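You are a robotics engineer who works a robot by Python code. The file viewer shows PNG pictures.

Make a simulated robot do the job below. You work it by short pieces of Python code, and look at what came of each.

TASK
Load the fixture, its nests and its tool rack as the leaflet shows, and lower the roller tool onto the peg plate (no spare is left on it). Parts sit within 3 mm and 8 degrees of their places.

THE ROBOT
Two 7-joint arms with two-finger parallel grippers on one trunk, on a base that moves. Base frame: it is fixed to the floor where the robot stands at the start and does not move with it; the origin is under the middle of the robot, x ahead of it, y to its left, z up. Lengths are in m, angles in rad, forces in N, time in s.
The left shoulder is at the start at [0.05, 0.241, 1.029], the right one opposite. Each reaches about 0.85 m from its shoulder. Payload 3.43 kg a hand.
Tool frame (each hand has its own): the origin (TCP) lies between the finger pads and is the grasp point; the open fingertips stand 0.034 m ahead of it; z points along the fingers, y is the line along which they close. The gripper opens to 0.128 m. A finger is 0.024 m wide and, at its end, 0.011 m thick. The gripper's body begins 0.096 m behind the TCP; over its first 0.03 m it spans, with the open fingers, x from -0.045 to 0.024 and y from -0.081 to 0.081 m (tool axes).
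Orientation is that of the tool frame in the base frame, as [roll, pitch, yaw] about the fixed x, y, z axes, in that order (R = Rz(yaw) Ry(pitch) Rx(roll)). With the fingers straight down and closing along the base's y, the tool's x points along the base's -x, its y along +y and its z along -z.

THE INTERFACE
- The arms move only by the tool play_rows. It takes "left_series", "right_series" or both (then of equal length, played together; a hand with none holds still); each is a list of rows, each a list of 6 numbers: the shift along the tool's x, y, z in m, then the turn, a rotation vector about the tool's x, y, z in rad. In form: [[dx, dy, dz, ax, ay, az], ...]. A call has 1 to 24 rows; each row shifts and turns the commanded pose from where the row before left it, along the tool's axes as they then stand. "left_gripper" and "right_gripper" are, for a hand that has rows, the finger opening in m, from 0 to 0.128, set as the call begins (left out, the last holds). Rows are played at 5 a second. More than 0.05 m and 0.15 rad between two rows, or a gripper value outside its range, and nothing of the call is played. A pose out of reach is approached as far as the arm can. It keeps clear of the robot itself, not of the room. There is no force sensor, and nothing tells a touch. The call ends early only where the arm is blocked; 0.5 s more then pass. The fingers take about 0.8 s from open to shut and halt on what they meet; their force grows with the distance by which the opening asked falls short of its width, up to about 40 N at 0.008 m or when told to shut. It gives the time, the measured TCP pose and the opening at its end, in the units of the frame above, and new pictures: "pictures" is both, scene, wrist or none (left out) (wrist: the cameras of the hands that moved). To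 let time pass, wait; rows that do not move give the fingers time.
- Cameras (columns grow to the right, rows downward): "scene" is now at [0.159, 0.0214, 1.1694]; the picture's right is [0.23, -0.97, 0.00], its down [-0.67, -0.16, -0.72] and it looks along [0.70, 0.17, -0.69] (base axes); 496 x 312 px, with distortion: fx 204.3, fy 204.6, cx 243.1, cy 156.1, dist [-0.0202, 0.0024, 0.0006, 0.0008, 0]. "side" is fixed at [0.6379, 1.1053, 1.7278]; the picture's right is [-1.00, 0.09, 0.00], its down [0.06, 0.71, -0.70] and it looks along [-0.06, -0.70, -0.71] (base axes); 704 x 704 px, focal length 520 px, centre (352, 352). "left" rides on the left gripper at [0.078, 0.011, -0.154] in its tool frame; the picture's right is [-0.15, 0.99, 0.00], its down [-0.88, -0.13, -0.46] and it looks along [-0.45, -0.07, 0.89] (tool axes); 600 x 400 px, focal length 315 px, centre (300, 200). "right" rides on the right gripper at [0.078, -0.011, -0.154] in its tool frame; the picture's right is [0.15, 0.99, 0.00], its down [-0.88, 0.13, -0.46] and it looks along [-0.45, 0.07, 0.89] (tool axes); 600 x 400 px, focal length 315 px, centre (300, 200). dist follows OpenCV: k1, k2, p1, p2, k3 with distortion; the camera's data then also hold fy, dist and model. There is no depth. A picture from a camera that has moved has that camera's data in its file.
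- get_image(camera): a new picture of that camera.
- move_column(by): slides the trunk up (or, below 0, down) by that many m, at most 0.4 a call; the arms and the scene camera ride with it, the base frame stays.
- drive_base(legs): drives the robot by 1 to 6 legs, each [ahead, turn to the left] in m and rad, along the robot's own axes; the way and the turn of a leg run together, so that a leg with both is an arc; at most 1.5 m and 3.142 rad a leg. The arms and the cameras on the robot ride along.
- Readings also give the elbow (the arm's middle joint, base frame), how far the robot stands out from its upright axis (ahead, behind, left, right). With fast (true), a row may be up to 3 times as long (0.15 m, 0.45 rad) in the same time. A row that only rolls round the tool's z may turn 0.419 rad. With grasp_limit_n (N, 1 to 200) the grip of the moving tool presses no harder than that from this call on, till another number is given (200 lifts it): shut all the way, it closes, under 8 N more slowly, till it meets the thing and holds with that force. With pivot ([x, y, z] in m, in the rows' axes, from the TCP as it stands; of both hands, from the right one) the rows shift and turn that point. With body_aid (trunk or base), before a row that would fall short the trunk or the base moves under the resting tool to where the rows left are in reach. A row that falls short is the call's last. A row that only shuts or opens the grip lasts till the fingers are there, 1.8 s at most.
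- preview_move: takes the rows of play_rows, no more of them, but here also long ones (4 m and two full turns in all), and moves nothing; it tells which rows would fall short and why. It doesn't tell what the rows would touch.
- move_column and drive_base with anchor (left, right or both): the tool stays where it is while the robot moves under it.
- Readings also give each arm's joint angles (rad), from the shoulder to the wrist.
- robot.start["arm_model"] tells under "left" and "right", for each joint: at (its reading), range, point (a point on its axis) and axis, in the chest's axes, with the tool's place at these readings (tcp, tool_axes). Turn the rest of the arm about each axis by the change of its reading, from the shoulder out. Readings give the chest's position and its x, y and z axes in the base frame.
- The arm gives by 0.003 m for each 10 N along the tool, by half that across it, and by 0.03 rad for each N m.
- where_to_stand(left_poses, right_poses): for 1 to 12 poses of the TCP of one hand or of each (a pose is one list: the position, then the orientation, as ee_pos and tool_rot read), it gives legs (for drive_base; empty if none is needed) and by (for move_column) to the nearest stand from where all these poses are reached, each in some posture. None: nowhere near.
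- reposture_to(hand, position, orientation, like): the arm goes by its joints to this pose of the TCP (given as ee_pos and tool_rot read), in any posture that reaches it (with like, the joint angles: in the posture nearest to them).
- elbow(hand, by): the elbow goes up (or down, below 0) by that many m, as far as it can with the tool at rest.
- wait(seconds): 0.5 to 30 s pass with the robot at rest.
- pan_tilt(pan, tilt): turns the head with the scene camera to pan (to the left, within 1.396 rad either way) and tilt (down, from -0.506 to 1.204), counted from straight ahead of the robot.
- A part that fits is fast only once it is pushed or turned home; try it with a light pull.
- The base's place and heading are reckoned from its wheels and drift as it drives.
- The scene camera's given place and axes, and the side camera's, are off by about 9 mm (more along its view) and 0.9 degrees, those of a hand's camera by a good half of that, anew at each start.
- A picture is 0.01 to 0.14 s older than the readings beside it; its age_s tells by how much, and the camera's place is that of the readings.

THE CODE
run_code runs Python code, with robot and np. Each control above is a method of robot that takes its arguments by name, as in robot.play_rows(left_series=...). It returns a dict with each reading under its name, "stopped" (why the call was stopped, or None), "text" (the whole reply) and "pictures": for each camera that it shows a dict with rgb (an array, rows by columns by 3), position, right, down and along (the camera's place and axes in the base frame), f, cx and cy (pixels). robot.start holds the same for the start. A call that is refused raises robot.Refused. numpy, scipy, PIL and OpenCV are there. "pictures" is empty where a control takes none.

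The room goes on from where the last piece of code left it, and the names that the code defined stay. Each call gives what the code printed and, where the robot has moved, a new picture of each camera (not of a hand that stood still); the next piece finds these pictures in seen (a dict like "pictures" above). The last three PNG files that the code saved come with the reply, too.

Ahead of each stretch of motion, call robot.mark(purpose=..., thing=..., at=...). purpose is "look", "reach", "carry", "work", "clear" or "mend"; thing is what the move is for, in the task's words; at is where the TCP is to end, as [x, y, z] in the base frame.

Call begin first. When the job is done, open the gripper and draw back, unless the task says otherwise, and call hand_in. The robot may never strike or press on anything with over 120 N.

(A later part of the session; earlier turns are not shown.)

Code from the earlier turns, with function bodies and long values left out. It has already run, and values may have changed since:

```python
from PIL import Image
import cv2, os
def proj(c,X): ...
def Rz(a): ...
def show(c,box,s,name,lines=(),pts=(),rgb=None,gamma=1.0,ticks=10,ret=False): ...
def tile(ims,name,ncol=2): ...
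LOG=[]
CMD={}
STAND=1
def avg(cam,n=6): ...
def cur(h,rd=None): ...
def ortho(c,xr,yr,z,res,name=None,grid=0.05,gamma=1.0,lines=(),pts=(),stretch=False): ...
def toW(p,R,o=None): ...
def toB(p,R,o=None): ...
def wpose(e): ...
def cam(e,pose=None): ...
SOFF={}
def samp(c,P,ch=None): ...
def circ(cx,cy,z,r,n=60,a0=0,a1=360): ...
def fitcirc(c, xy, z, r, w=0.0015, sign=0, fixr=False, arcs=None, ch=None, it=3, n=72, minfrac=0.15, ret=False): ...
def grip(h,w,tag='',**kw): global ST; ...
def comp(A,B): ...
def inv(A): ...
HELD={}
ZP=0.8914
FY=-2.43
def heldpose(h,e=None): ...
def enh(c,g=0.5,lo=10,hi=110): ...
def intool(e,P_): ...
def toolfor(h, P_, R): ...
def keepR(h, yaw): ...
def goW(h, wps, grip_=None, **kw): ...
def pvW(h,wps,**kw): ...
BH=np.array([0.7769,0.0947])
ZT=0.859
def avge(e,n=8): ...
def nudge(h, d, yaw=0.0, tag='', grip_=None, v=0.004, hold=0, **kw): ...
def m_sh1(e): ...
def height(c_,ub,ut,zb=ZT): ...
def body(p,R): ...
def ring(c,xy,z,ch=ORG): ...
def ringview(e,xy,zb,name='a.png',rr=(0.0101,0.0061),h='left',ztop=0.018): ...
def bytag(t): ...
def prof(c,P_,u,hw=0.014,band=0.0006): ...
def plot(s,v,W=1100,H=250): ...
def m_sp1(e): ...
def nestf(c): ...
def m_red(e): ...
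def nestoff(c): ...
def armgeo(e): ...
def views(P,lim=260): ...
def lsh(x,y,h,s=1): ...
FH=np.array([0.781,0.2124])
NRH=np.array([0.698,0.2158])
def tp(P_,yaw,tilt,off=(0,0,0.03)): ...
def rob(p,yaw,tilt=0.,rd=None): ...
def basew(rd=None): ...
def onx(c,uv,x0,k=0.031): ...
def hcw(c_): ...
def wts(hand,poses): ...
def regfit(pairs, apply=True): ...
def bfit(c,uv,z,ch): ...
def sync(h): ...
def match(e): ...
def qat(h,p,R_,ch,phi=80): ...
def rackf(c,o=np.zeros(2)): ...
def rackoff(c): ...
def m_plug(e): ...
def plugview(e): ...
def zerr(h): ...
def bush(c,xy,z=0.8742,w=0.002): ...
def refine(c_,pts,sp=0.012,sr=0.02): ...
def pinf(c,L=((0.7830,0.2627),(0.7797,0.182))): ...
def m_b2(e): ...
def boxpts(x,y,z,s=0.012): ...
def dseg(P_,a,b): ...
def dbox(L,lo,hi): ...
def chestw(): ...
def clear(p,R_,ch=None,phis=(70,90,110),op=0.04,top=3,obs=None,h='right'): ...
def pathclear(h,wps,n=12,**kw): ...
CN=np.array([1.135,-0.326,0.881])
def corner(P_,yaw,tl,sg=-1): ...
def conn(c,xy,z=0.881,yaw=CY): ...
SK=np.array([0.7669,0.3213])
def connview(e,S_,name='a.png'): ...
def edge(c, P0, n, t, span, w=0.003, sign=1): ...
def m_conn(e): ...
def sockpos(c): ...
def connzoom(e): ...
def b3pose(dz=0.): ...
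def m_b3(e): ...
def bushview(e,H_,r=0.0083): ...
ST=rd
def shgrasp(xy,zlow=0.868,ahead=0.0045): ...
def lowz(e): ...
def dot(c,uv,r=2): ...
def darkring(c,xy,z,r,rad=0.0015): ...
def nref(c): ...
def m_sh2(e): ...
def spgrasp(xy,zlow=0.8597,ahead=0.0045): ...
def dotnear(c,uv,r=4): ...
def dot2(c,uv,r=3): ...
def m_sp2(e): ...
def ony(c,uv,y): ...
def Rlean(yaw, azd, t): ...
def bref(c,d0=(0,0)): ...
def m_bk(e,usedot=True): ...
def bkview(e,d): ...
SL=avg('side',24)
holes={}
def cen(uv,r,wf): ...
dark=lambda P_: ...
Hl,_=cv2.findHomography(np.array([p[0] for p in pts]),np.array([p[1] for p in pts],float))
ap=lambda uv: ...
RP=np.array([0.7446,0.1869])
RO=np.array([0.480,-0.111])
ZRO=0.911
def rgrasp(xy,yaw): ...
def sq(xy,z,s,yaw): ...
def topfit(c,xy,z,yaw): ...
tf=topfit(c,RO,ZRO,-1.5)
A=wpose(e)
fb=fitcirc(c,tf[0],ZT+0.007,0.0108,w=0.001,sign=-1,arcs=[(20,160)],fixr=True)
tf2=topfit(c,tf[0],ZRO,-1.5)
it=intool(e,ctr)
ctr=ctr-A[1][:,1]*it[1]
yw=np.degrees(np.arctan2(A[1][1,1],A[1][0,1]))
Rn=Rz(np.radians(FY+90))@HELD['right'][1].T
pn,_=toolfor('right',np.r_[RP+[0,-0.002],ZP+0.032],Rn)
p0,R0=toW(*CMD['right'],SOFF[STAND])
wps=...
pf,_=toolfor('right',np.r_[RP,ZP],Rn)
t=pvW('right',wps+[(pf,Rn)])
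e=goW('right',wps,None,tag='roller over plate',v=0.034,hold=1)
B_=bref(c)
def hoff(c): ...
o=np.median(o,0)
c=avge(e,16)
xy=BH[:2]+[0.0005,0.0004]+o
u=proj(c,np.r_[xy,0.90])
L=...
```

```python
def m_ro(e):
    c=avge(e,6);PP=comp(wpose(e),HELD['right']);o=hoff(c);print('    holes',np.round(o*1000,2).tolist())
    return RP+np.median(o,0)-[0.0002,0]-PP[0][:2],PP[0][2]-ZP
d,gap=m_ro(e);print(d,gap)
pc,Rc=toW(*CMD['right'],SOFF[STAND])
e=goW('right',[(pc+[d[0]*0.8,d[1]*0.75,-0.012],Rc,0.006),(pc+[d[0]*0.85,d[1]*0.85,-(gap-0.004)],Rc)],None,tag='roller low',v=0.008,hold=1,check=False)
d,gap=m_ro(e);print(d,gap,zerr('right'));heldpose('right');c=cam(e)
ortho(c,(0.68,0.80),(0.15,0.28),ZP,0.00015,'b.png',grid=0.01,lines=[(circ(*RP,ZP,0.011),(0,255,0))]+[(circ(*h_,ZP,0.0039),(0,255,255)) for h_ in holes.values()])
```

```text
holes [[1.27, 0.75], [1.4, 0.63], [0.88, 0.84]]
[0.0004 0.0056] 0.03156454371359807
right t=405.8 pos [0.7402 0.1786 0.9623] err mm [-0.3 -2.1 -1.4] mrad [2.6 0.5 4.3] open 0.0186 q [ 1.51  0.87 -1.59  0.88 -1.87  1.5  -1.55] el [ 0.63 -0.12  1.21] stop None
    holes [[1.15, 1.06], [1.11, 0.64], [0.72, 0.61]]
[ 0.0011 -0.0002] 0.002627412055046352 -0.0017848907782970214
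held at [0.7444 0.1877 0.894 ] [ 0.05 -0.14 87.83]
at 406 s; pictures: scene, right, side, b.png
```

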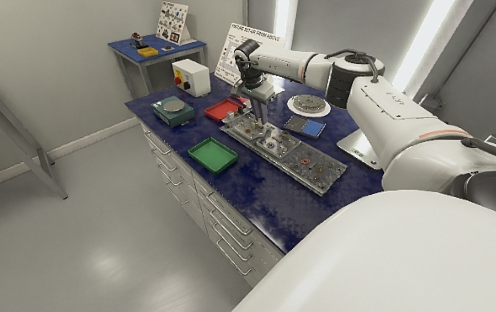

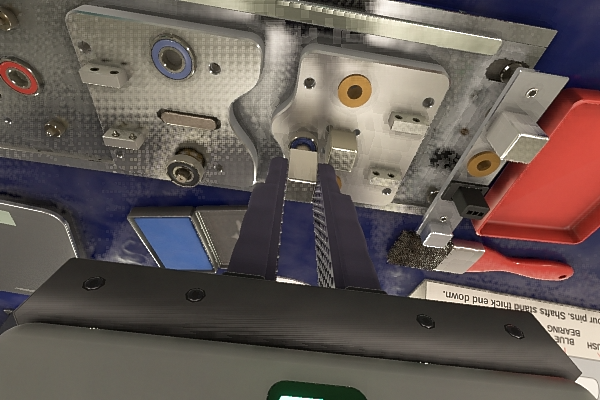

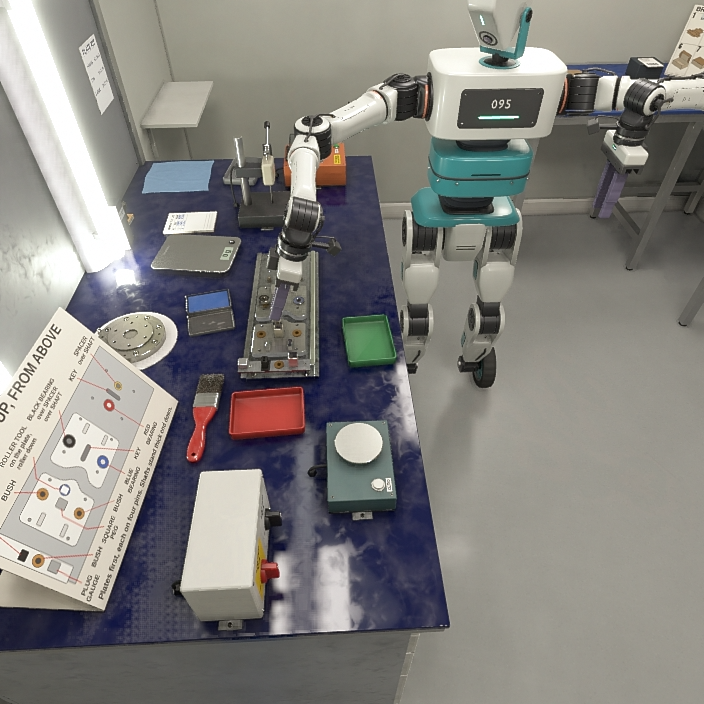

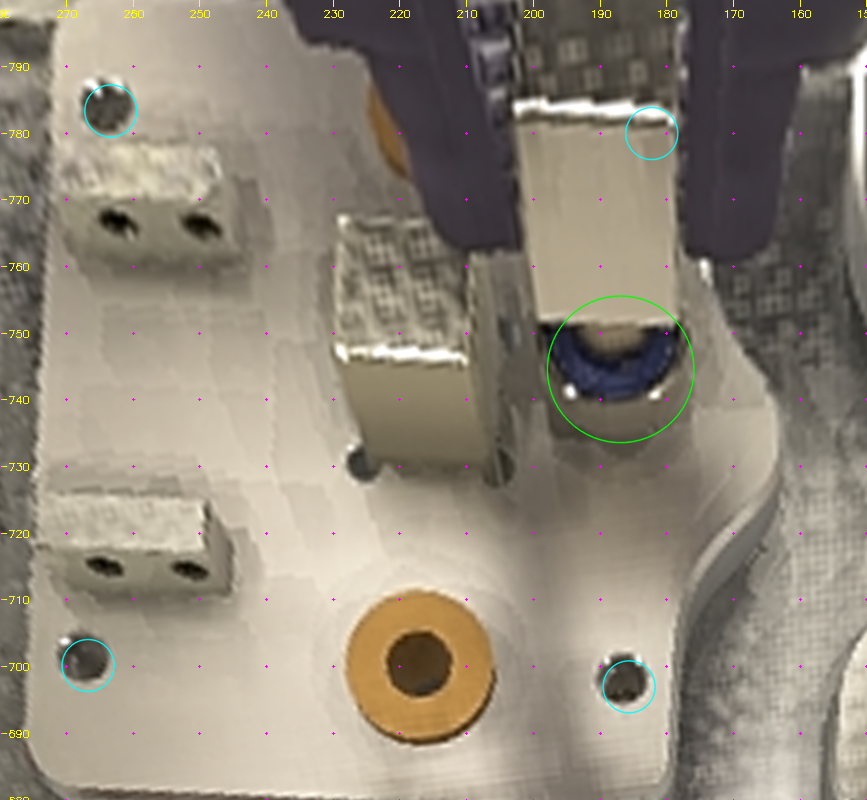

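```python
z0=zerr('right')
e=nudge('right',[0.0011,-0.0002,-0.0038],tag='roller down',v=0.0015,hold=1)
d,gap=m_ro(e);print(d,gap,zerr('right')-z0);heldpose('right')
```

```text
right t=407.5 pos [0.7407 0.1776 0.9598] err mm [-1.2 -2.6  0. ] mrad [2.7 0.5 5.5] open 0.0186 q [ 1.51  0.87 -1.59  0.88 -1.87  1.49 -1.55] el [ 0.63 -0.12  1.21] stop None
    holes [[0.96, 1.45], [0.72, 1.25], [-0.09, 1.26]]
[0.0002 0.0008] 8.129348809715609e-05 0.0012999999999999678
held at [0.7449 0.1874 0.8915] [ 0.05 -0.17 87.9 ]
at 408 s; pictures: scene, side
```

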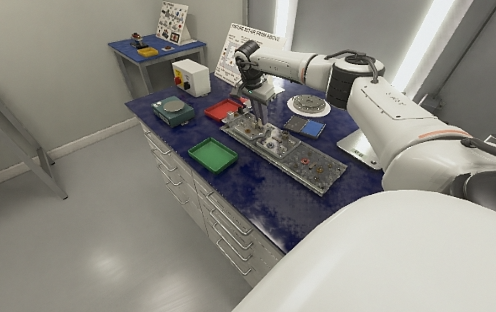

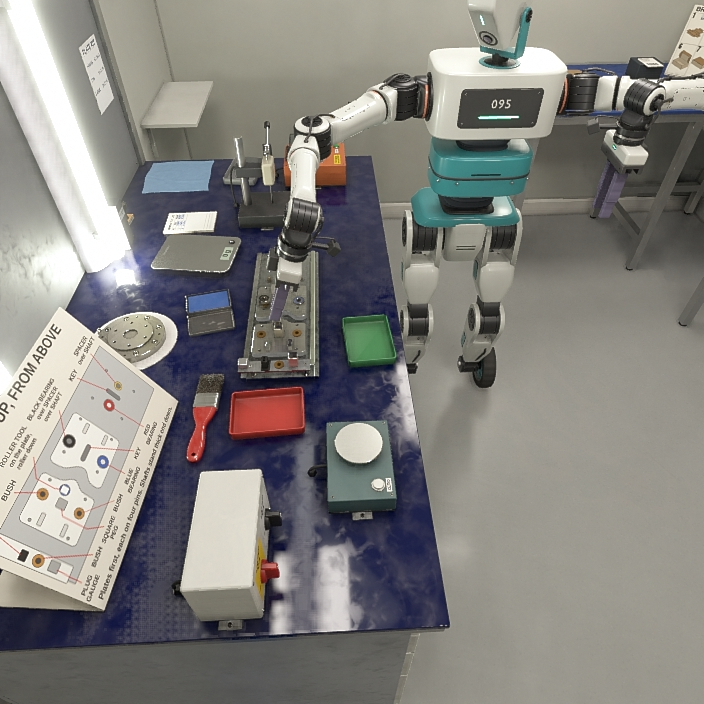

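```python
robot.mark(purpose='clear',thing='roller tool',at=[float(x) for x in cur('right')[0]+[-0.08,-0.05,0.13]])
e=grip('right',0.040,'roller released');c=avge(e,10);o=np.median(hoff(c),0)
zt=ZP+ZRO-ZT;tf=topfit(c,RP+o,zt,FY);print('top off mm',(tf[0]-RP-o)*1000,tf[1:],lowz(e)-ZP)
u=proj(c,np.r_[RP,0.92]);L=[(proj(c,sq(RP+o,zt,0.0195,FY)),(0,255,0)),(proj(c,circ(*(RP+o),ZP,0.011)),(255,0,0)),(proj(c,circ(*(RP+o),ZP+0.0065,0.011)),(255,255,0))]
tile([show(enh(c,0.7,5,230),(u[0]-35,u[1]-42,u[0]+35,u[1]+45),7.5,None,ticks=5,lines=L_) for L_ in (L,[])],'a.png')
```

```text
right t=408.3 pos [0.7401 0.1769 0.9591] err mm [-1.7 -3.2 -1.4] mrad [1.6 0.1 5.9] open 0.0393 q [ 1.5   0.87 -1.59  0.89 -1.87  1.49 -1.55] el [ 0.63 -0.12  1.21] stop None
top off mm [-0.429  -1.4916] (np.float64(0.018496456896991476), np.float64(0.020752656884041584)) 0.029559187108330276
at 408 s; pictures: scene, right, side, a.png
```

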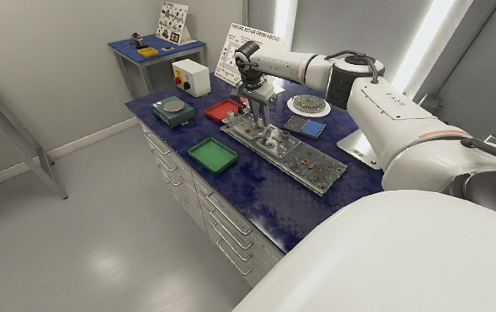

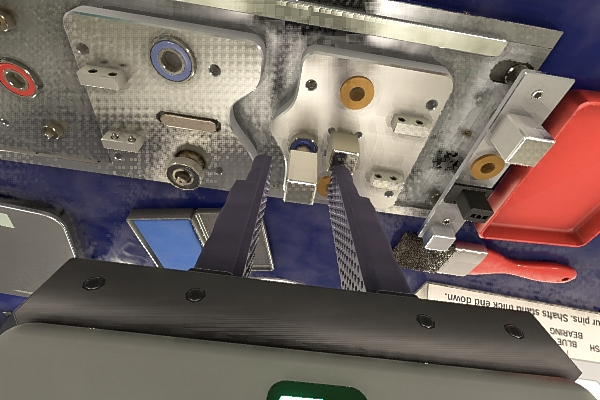

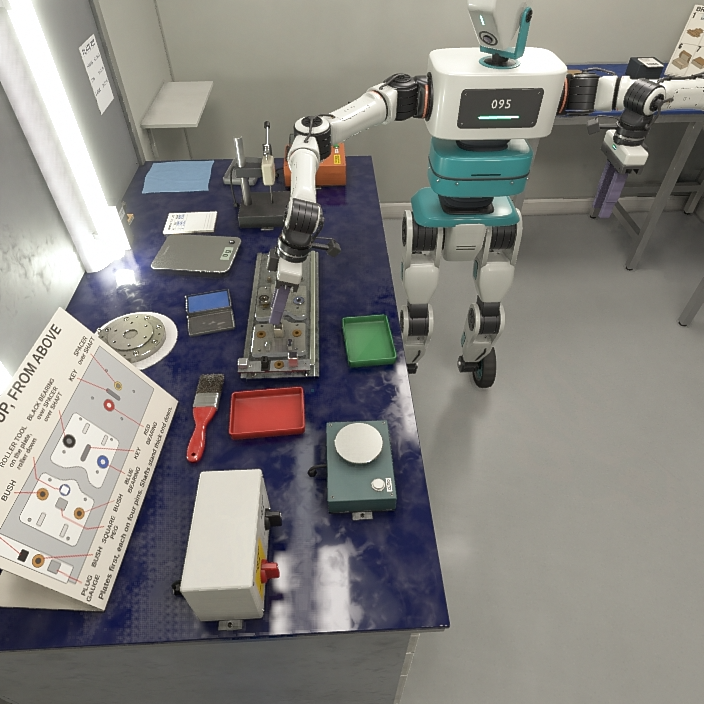

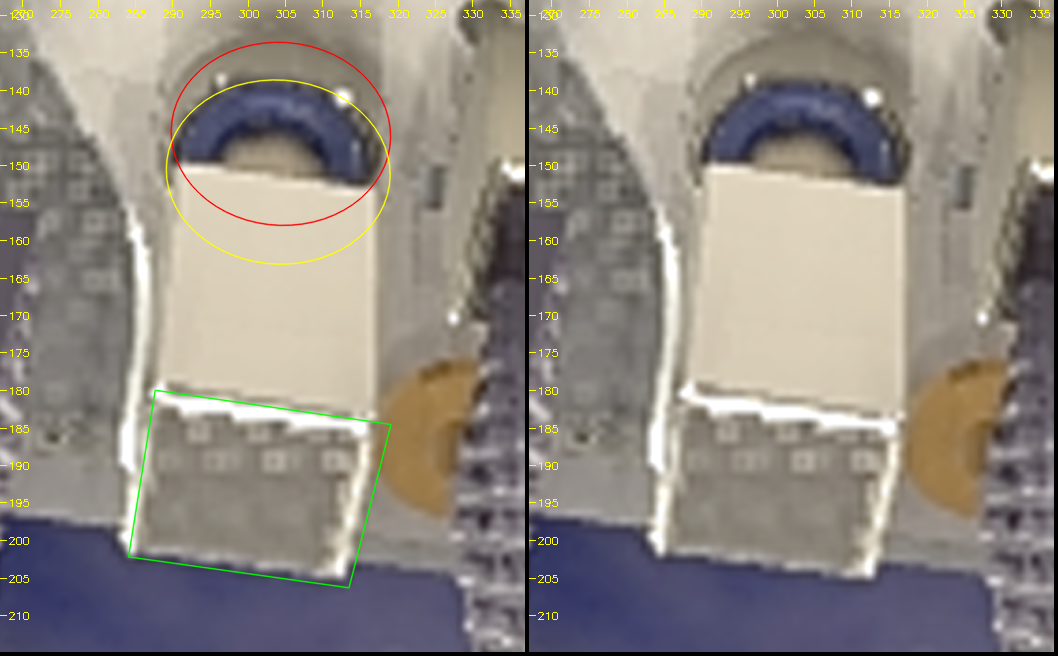

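```python
p0,R0=toW(*CMD['right'],SOFF[STAND]);pe=np.array([0.67,0.09,1.11])
wps=[(p0-R0[:,2]*0.065,R0,0.025),(pe,R0)]
pathclear('right',wps,n=4,op=0.04,phis=(80,90,110))
robot.mark(purpose='clear',thing='roller tool',at=list(map(float,toB(pe,R0)[0])))
e=goW('right',wps,None,tag='final',v=0.03,hold=1);c=avge(e,24)
Image.fromarray(enh(c,0.85,5,255)['rgb'][20:220,60:540]).resize((1680,700),Image.BICUBIC).save('a.png')
ortho(c,(0.63,0.84),(-0.15,0.36),ZP,0.00033,'b.png',grid=0.02)
SF=avg('side',16);Image.fromarray(SF['rgb'][235:395,215:355]).resize((980,1120),Image.BICUBIC).save('c.png')
```

```text
[0.734 0.19  0.971] d=0.570 ghead/elbow 225 scale/fing 239 lever/elbow 254
   [0.716 0.184 1.024] d=0.557 ghead/elbow 229 lever/elbow 256 scale/fing 262
   [0.693 0.138 1.068] d=0.510 ghead/elbow 198 lever/elbow 220 column/elbow 222
   [0.67 0.09 1.11] d=0.465 ghead/elbow 180 column/elbow 196 lever/elbow 199
right t=410.6 pos [0.6725 0.0772 1.1092] err mm [-0.6 -3.7 -0.5] mrad [ 4.9 -0.8  5.9] open 0.0393 q [ 1.77  1.17 -1.48  1.57 -1.8   1.95 -1.27] el [ 0.68 -0.2   1.25] stop None
at 411 s; pictures: scene, right, side, a.png, b.png, c.png
```

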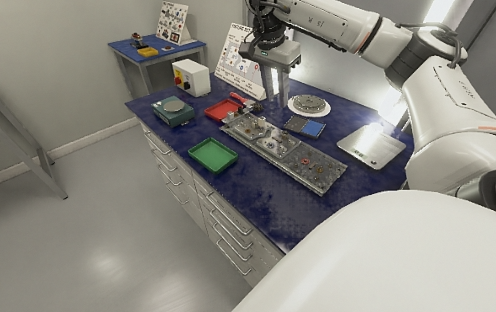

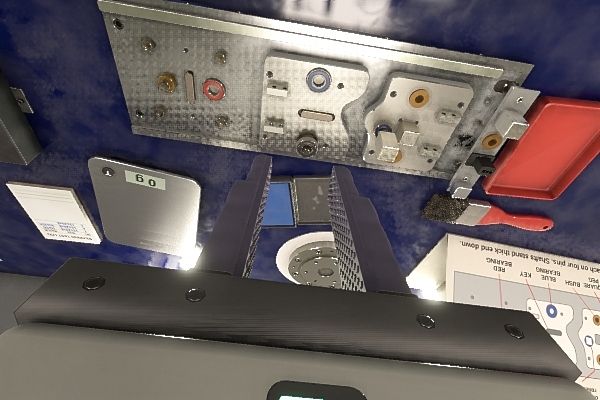

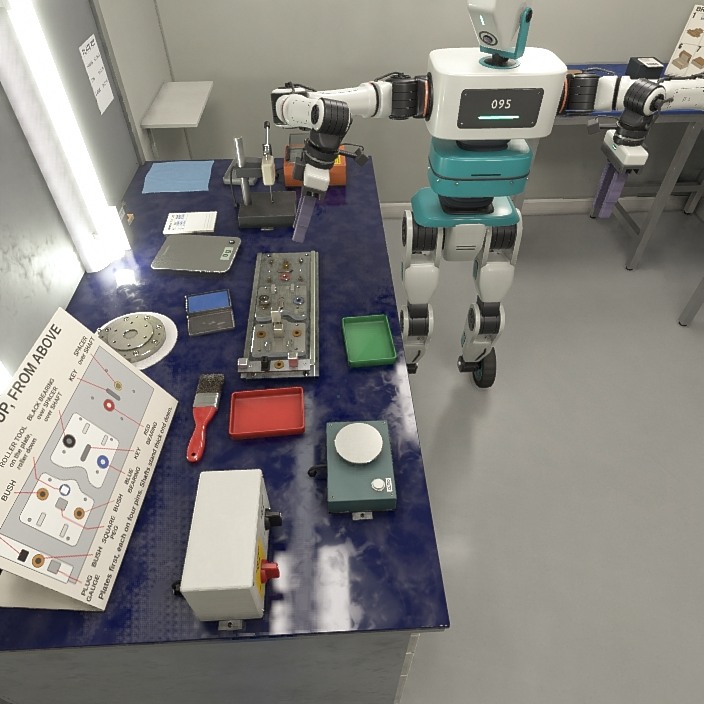

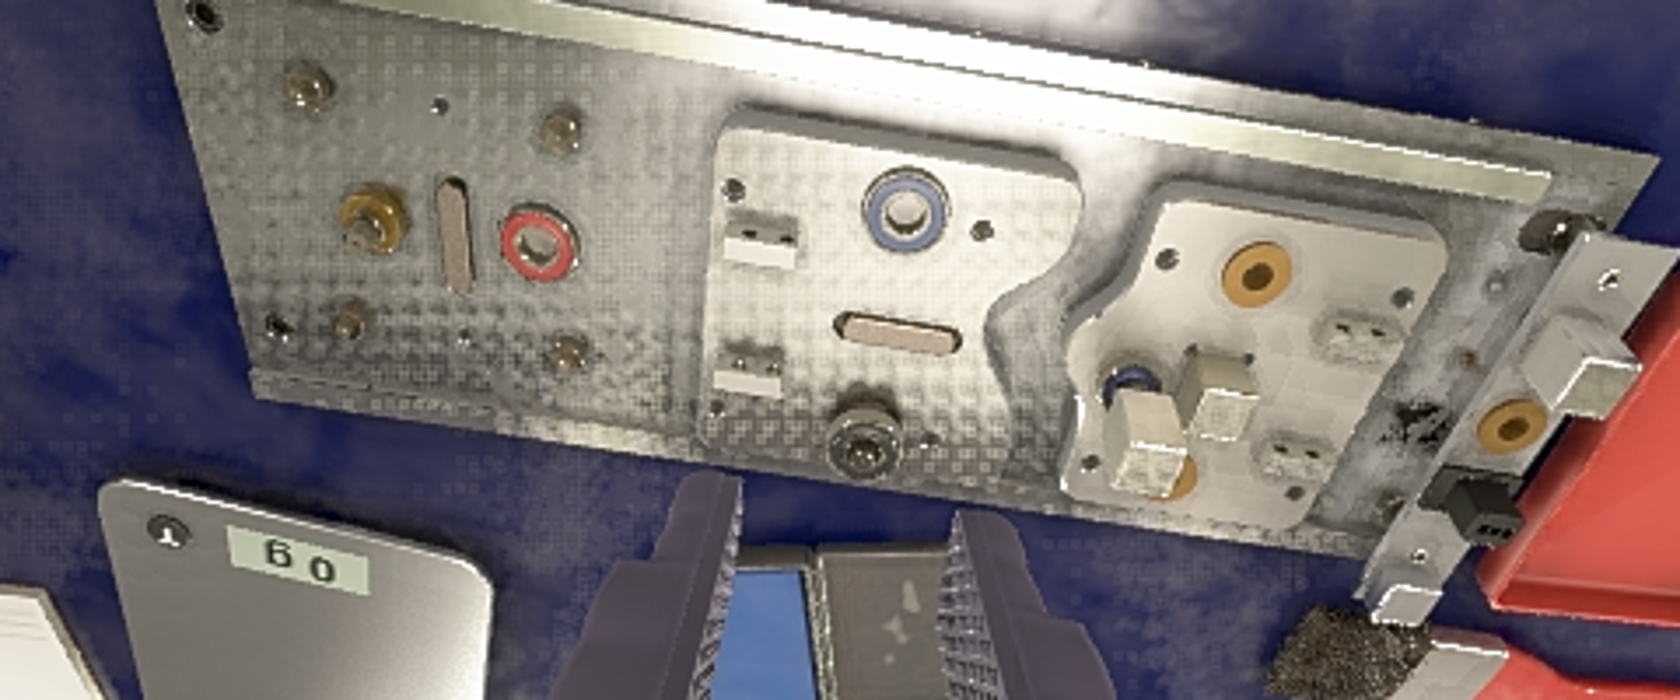

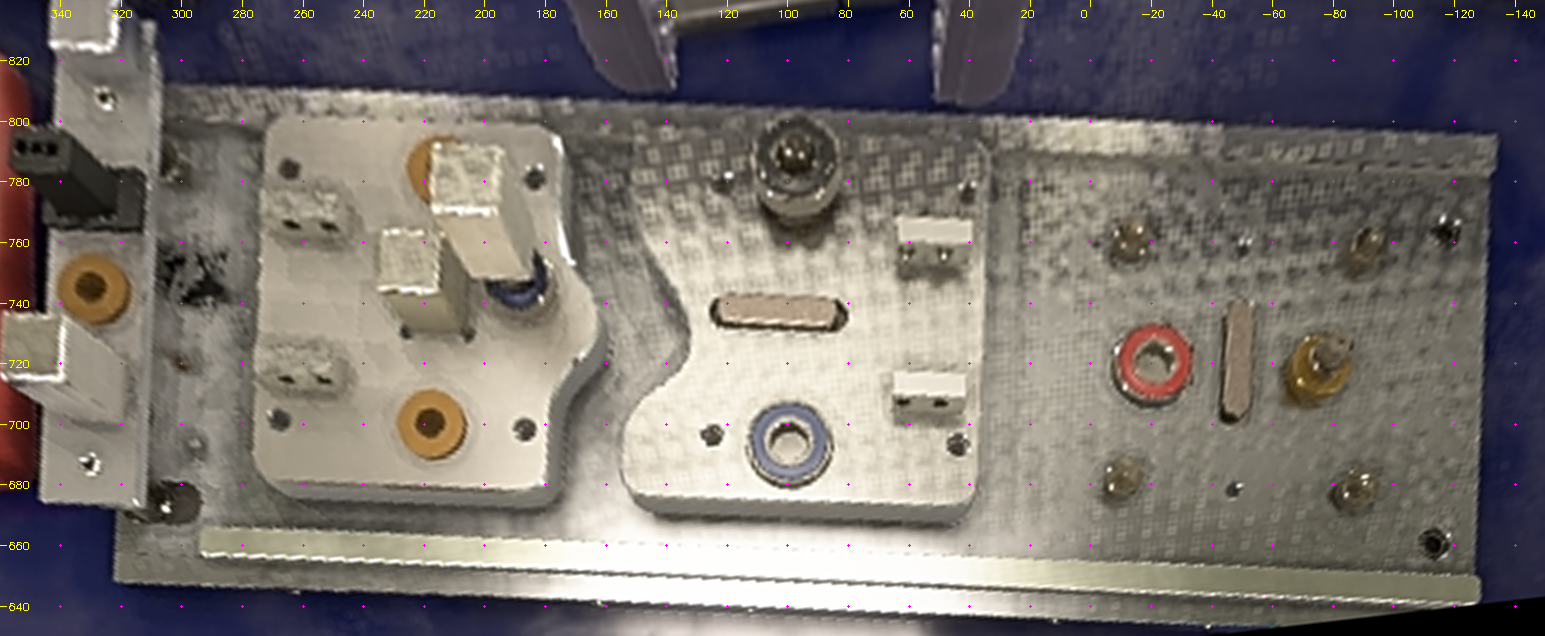

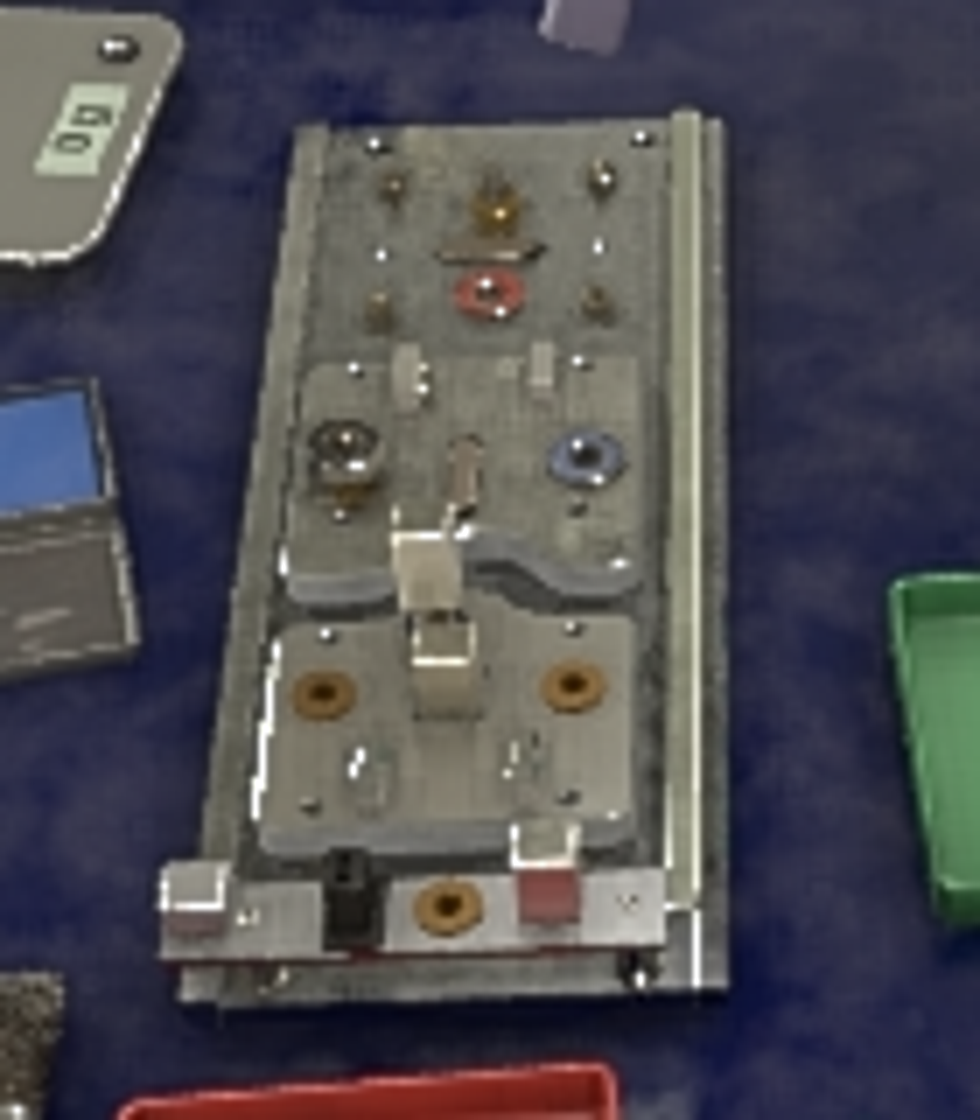

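```python
for e_ in LOG:
    t=e_['tag']
    if 'conn' in t or 'plug' in t or 'peg ' in t or t.endswith('peg'):
        p,R=wpose(e_);cz=e_['cmd'][0][2] if e_.get('cmd') is not None else np.nan
        print(e_['id'],t,e_['hand'],p.round(4),'tilt %.1f'%np.degrees(np.arccos(-R[2,2])),'low %.4f'%lowz(e_),'op %.4f'%e_['rd'][e_['hand']+'_opening'],'zerr %.1f'%((p[2]-cz)*1000))
res=0.00033;xs=0.84-(np.arange(636)+.5)*res;ys=0.36-(np.arange(1545)+.5)*res
XY=np.stack(np.meshgrid(xs,ys,indexing='ij'),-1);UV=cv2.perspectiveTransform(XY.reshape(-1,1,2),np.linalg.inv(Hl)).reshape(XY.shape)-0.5
im=cv2.remap(SL['rgb'],UV[...,0].astype(np.float32),UV[...,1].astype(np.float32),cv2.INTER_CUBIC)
for x in np.arange(0.64,0.84,0.02):
    cv2.putText(im,'%.0f'%(x*1000),(2,int((0.84-x)/res)+4),0,0.4,(255,0,0))
    for y in np.arange(-0.14,0.36,0.02): cv2.drawMarker(im,(int((0.36-y)/res),int((0.84-x)/res)),(255,0,255),cv2.MARKER_CROSS,4,1)
for y in np.arange(-0.14,0.36,0.02): cv2.putText(im,'%.0f'%(y*1000),(int((0.36-y)/res)-12,12),0,0.4,(255,0,0))
Image.fromarray(im).save('a.png')
c1=cam(bytag('roller released'));c2=cam(bytag('roller over plate'))
tile([show(enh(c1,0.5,0,200),(440,165,510,235),8,None,ticks=10),show(enh(c2,0.5,0,200),(430,140,500,210),8,None,ticks=10)],'b.png')
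```

```text
6 above peg plate left [0.6507 0.7501 1.0795] tilt 0.1 low 1.0438 op 0.1278 zerr -0.5
7 pre peg plate left [0.6729 0.7584 0.9849] tilt 0.3 low 0.9491 op 0.0879 zerr -0.1
8 at peg plate left [0.6743 0.7594 0.9176] tilt 2.1 low 0.8818 op 0.0750 zerr 14.6
9 over peg plate again left [0.6554 0.7832 0.9355] tilt 0.2 low 0.8998 op 0.0750 zerr 0.5
10 at peg plate left [0.6535 0.7863 0.9081] tilt 0.1 low 0.8724 op 0.0750 zerr 0.6
11 grip peg plate left [0.654  0.7861 0.9082] tilt 0.0 low 0.8725 op 0.0575 zerr 0.7
25 peg plate over pins left [0.7368 0.2534 0.9462] tilt 0.3 low 0.9105 op 0.0575 zerr -1.3
26 peg plate near pins left [0.7381 0.2539 0.9363] tilt 0.4 low 0.9006 op 0.0575 zerr -1.5
27 peg plate centred left [0.7405 0.2542 0.9356] tilt 0.5 low 0.8998 op 0.0575 zerr -1.1
28 peg plate seated left [0.7389 0.254  0.927 ] tilt 0.2 low 0.8913 op 0.0575 zerr 1.6
29 peg plate released left [0.7391 0.2539 0.9275] tilt 0.2 low 0.8917 op 0.0758 zerr 0.0
56 over peg right [ 0.6338 -0.2326  0.9346] tilt 0.1 low 0.8989 op 0.0380 zerr -1.4
57 at peg right [ 0.6373 -0.2314  0.9096] tilt 0.2 low 0.8739 op 0.0380 zerr -0.4
58 grip peg right [ 0.637  -0.2319  0.9096] tilt 0.2 low 0.8738 op 0.0184 zerr -0.4
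59 peg over pocket right [0.7392 0.217  0.9524] tilt 0.1 low 0.9167 op 0.0184 zerr 1.4
60 peg fine right [0.7382 0.2165 0.943 ] tilt 0.0 low 0.9073 op 0.0184 zerr 1.9
61 peg fine right [0.738  0.2155 0.942 ] tilt 0.2 low 0.9063 op 0.0184 zerr 1.4
62 peg in right [0.738  0.214  0.9335] tilt 0.2 low 0.8978 op 0.0184 zerr -0.1
63 peg home right [0.7385 0.2153 0.9329] tilt 0.1 low 0.8972 op 0.0184 zerr 3.9
64 peg released right [0.7375 0.2158 0.9292] tilt 0.1 low 0.8935 op 0.0347 zerr -0.9
131 over plug right [ 0.4351 -0.6922  0.9843] tilt 0.3 low 0.9486 op 0.0454 zerr -0.7
132 at plug right [ 0.4401 -0.7118  0.9225] tilt 0.2 low 0.8868 op 0.0354 zerr -0.5
133 plug gripped right [ 0.4401 -0.7119  0.9224] tilt 0.2 low 0.8867 op 0.0190 zerr -0.6
134 plug travel right [ 0.5576 -0.441   1.0597] tilt 0.3 low 1.0240 op 0.0190 zerr -0.3
137 plug over rack right [0.7055 0.3198 0.9936] tilt 0.3 low 0.9579 op 0.0190 zerr 2.9
138 plug low right [0.7049 0.3203 0.9642] tilt 0.2 low 0.9284 op 0.0190 zerr 0.4
139 plug in right [0.7049 0.3204 0.9568] tilt 0.4 low 0.9211 op 0.0190 zerr 0.5
140 plug in 2 right [0.7055 0.3212 0.9507] tilt 0.2 low 0.9150 op 0.0190 zerr -0.6
141 plug home right [0.7056 0.3204 0.9476] tilt 0.4 low 0.9118 op 0.0190 zerr 1.8
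142 plug released right [0.706  0.3202 0.9462] tilt 0.2 low 0.9105 op 0.0337 zerr 0.4
154 over connector right [ 1.0853 -0.2896  0.9673] tilt 35.8 low 0.9313 op 0.0400 zerr -2.0
155 at connector right [ 1.1233 -0.3133  0.8988] tilt 44.8 low 0.8650 op 0.0299 zerr -3.0
156 at connector right [ 1.1216 -0.318   0.9018] tilt 44.7 low 0.8679 op 0.0299 zerr -2.2
157 connector gripped right [ 1.1218 -0.3178  0.9017] tilt 44.7 low 0.8679 op 0.0123 zerr -2.2
158 connector over socket right [0.7651 0.3074 0.9766] tilt 45.0 low 0.9429 op 0.0122 zerr -0.4
159 connector low right [0.7674 0.3059 0.9524] tilt 45.0 low 0.9187 op 0.0122 zerr 0.1
160 connector fine right [0.7671 0.3055 0.9493] tilt 45.0 low 0.9156 op 0.0122 zerr 1.6
161 connector fine right [0.7662 0.3067 0.9474] tilt 45.0 low 0.9137 op 0.0122 zerr 1.3
162 connector in right [0.7668 0.3068 0.9442] tilt 45.1 low 0.9105 op 0.0122 zerr 3.5
163 connector pressed right [0.7667 0.3064 0.9438] tilt 45.4 low 0.9102 op 0.0122 zerr 6.1
164 connector released right [0.7678 0.3084 0.9439] tilt 44.8 low 0.9101 op 0.0265 zerr 1.7
at 411 s; pictures: a.png, b.png
```

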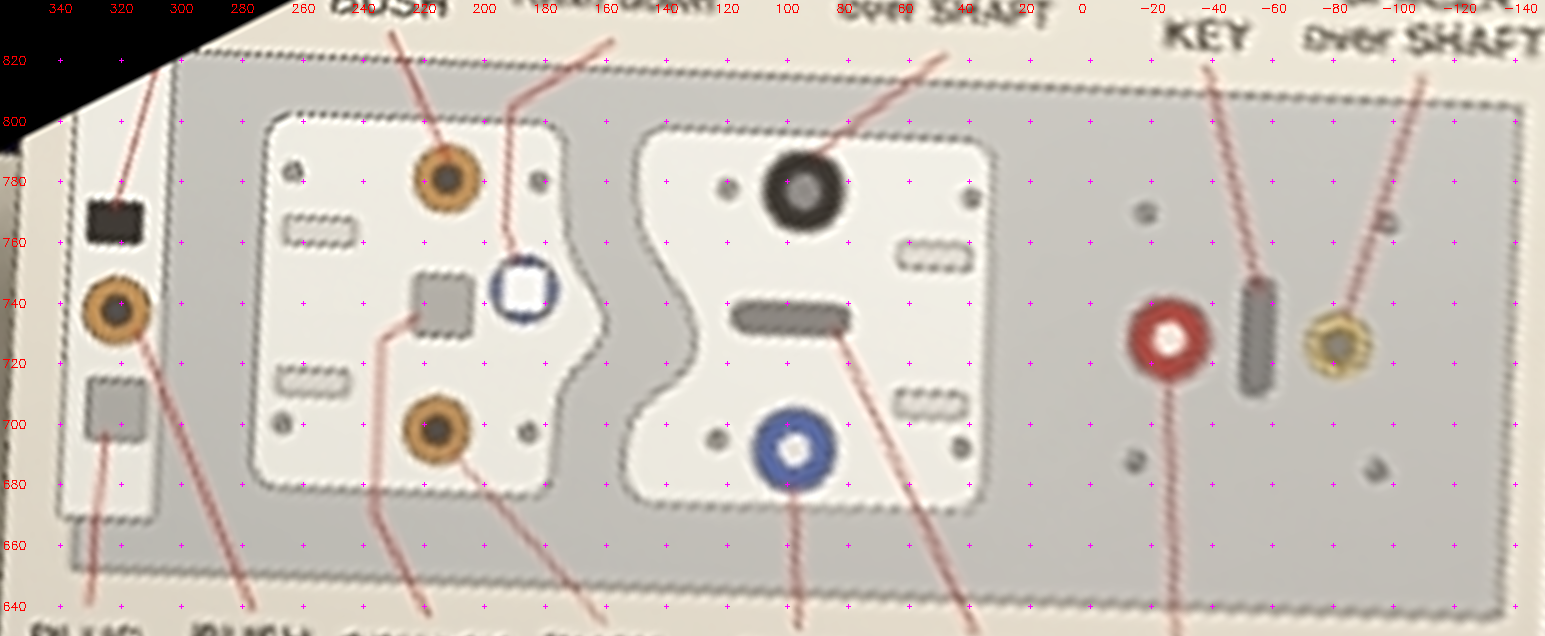

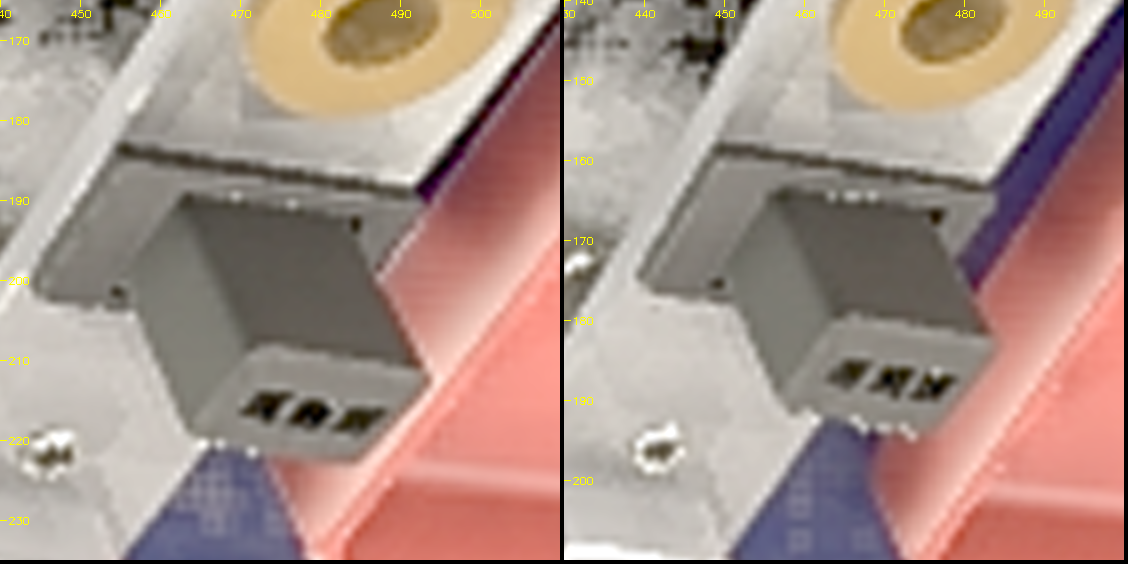

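```python
ims=[]
for i in (154,156,157,158,159,161,163,164):
    e_=[x for x in LOG if x['id']==i][0];c_=cam(e_)
    box=(255,125,345,215)
    ims.append(show(enh(c_,0.5,0,200),box,4.2,None,ticks=10))
tile(ims,'a.png',4)
vs=views([0.7665,0.322,0.90],lim=260);print([v for v in vs if v[1]<158][:12])
ims=[]
for v in [v for v in vs if v[1]<158][:8]:
    c_=cam([x for x in LOG if x['id']==v[1]][0]);u=proj(c_,[0.7665,0.322,0.90]);r=int(0.028*315/v[0])
    ims.append(show(enh(c_,0.5,0,200),(u[0]-r,u[1]-r,u[0]+r,u[1]+r),185/r,None,ticks=10))
tile(ims,'b.png',4)
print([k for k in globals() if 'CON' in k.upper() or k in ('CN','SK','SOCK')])
```

```text
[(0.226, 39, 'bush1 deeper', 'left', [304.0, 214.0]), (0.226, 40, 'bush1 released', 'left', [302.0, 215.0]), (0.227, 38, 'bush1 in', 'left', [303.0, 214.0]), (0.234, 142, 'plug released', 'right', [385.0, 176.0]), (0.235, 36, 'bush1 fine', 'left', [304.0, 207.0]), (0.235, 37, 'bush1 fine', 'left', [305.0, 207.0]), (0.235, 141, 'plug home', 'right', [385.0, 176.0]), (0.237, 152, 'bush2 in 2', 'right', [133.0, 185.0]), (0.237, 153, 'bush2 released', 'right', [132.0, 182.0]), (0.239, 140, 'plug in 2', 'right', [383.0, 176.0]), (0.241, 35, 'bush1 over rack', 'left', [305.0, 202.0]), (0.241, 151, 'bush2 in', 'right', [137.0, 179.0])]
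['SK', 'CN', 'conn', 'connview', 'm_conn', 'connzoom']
at 411 s; pictures: a.png, b.png
```

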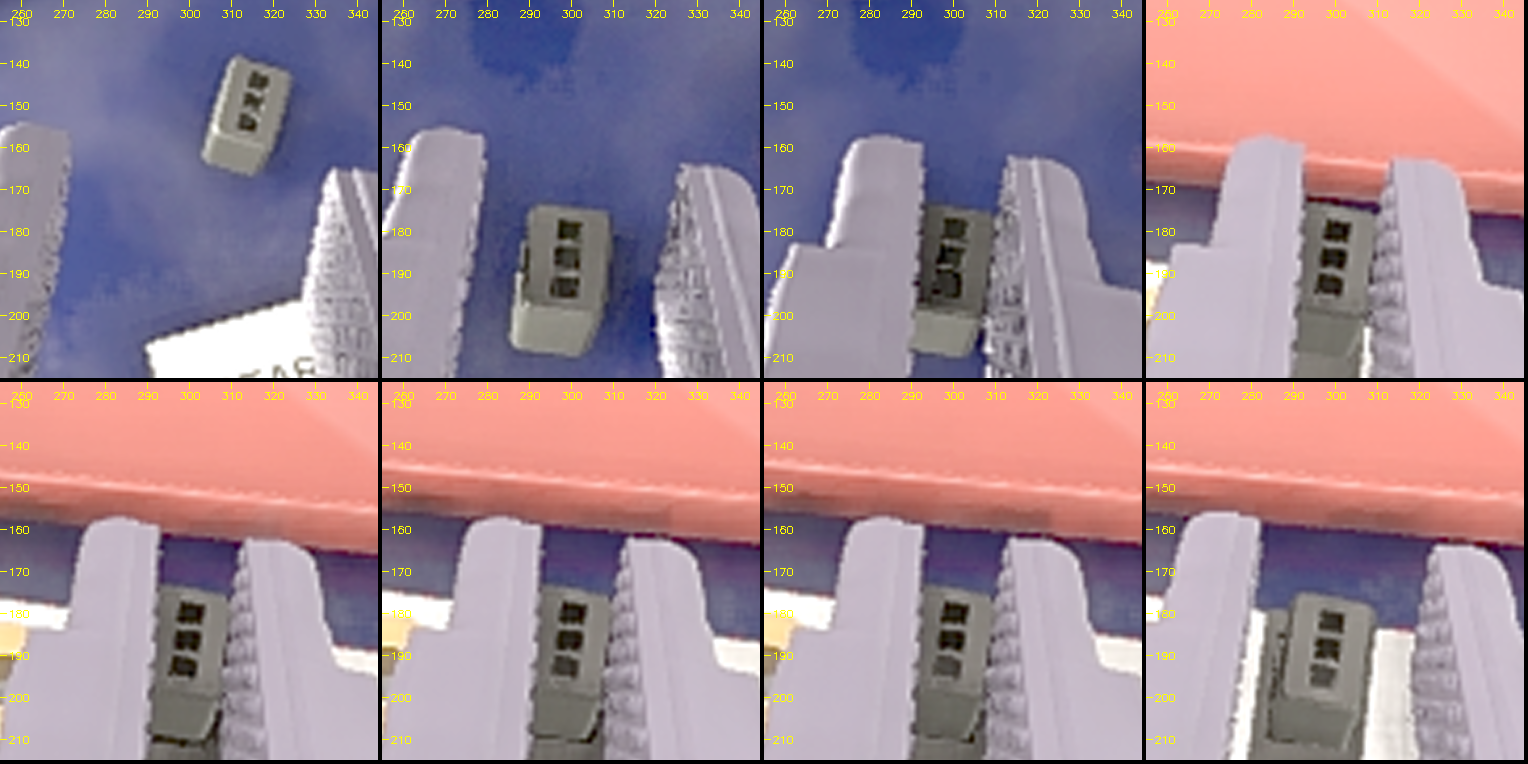

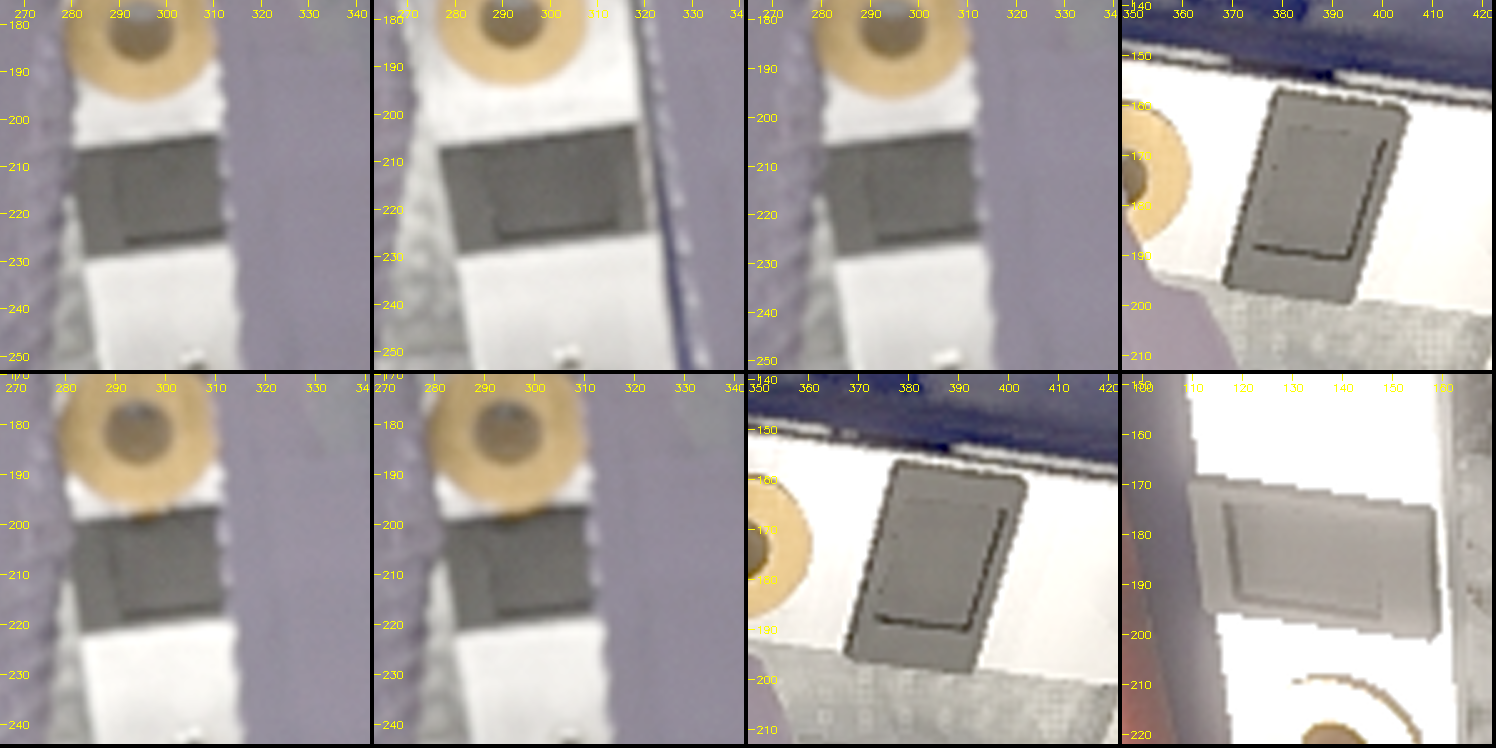

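```python
print(SK,CN)
# pocket wall height from the plug-release picture
cp_=cam([x for x in LOG if x['id']==142][0]);print(cp_['position'])
cc=np.array(SK[:2]);g_=np.asarray(cp_['rgb'],float)
M=Rz(np.radians(FY))[:2,:2]
for nm,n,half in (('far wall',M@[1,0],0.007),('-y wall',M@[0,-1],0.0095)):
    t=np.array([-n[1],n[0]]);d=np.linspace(-0.003,0.002,51);s=np.linspace(-0.004,0.004,17)
    P_=np.zeros((17,51,3));P_[...,:2]=cc+n*half+s[:,None,None]*t+d[None,:,None]*n;P_[...,2]=0.902
    v=samp(cp_,P_,(.3,.5,.2)).mean(0);print(nm,np.round(v).astype(int).tolist(),'slope',(np.r_[cc,0.902]-cp_['position'])[:2]@n/(cp_['position'][2]-0.902))
ims=[ortho(enh(cam([x for x in LOG if x['id']==i][0]),0.5,0,200),(0.745,0.79),(0.298,0.345),0.902,0.00009,None,grid=0.005) for i in (142,153)]
ims+=[ortho(enh(cam(bytag(t)),0.5,0,200),(0.745,0.79),(0.298,0.345),0.902,0.00009,None,grid=0.005) for t in ('roller released','connector released')]
tile(ims,'a.png')
```

```text
[0.7669 0.3213] [ 1.135 -0.326  0.881]
[0.6988 0.403  1.1083]
far wall [56, 56, 56, 56, 56, 56, 56, 56, 57, 57, 57, 57, 57, 57, 57, 56, 56, 56, 56, 57, 57, 58, 59, 61, 62, 62, 62, 61, 58, 55, 50, 44, 38, 32, 27, 23, 21, 21, 23, 27, 32, 38, 45, 51, 57, 62, 65, 66, 66, 65, 62] slope 0.3466607308524932
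-y wall [51, 51, 51, 51, 51, 52, 53, 53, 54, 55, 56, 56, 56, 54, 52, 49, 45, 40, 35, 31, 26, 23, 21, 20, 20, 22, 25, 30, 35, 40, 46, 51, 55, 58, 61, 62, 62, 62, 61, 60, 59, 58, 57, 56, 56, 55, 55, 55, 55, 55, 55] slope 0.3816641214422985
at 411 s; pictures: a.png
```

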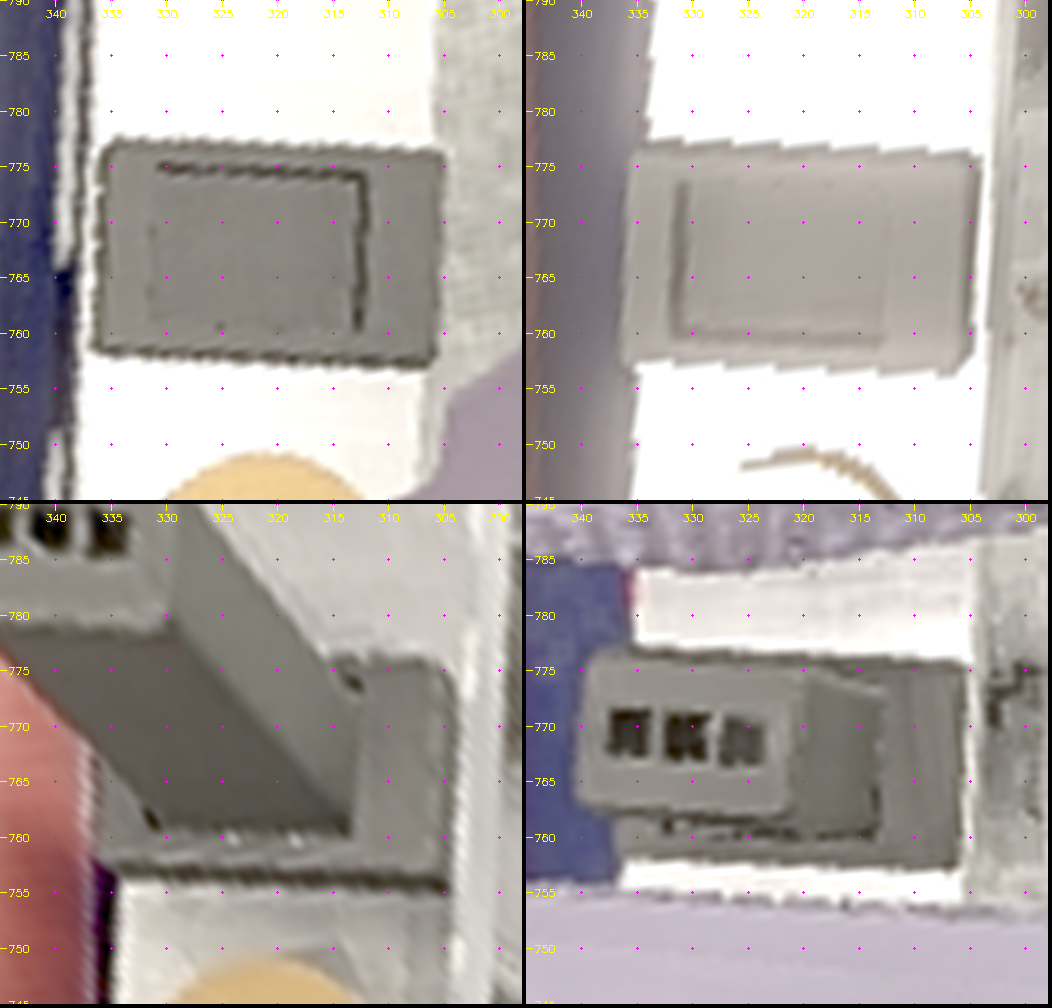

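```python
A0=np.asarray(robot.start['pictures']['side']['rgb']);A1=SF['rgb']
box=(slice(110,680),slice(0,470))
df=np.clip(np.abs(cv2.GaussianBlur(A0.astype(np.float32),(0,0),0.8)-cv2.GaussianBlur(A1.astype(np.float32),(0,0),0.8)).max(2)*4,0,255).astype(np.uint8)
tile([cv2.resize(x[box],None,fx=1.3,fy=1.3,interpolation=cv2.INTER_CUBIC) for x in (A0,A1,np.dstack([df]*3))],'a.png',3)
o=np.median(hoff(c),0);tf=topfit(c,RP+o,ZP+ZRO-ZT,FY);print('roller top off mm',((tf[0]-RP-o)*1000).round(1))
print(ST['left_opening'],ST['right_opening'],ST['left_ee_pos'],ST['right_ee_pos'])
```

```text
roller top off mm [-0.4 -0.6]
0.0351 0.0393 [-0.0629, 0.0113, 1.0861] [0.6725, 0.0772, 1.1092]
at 411 s; pictures: a.png
```

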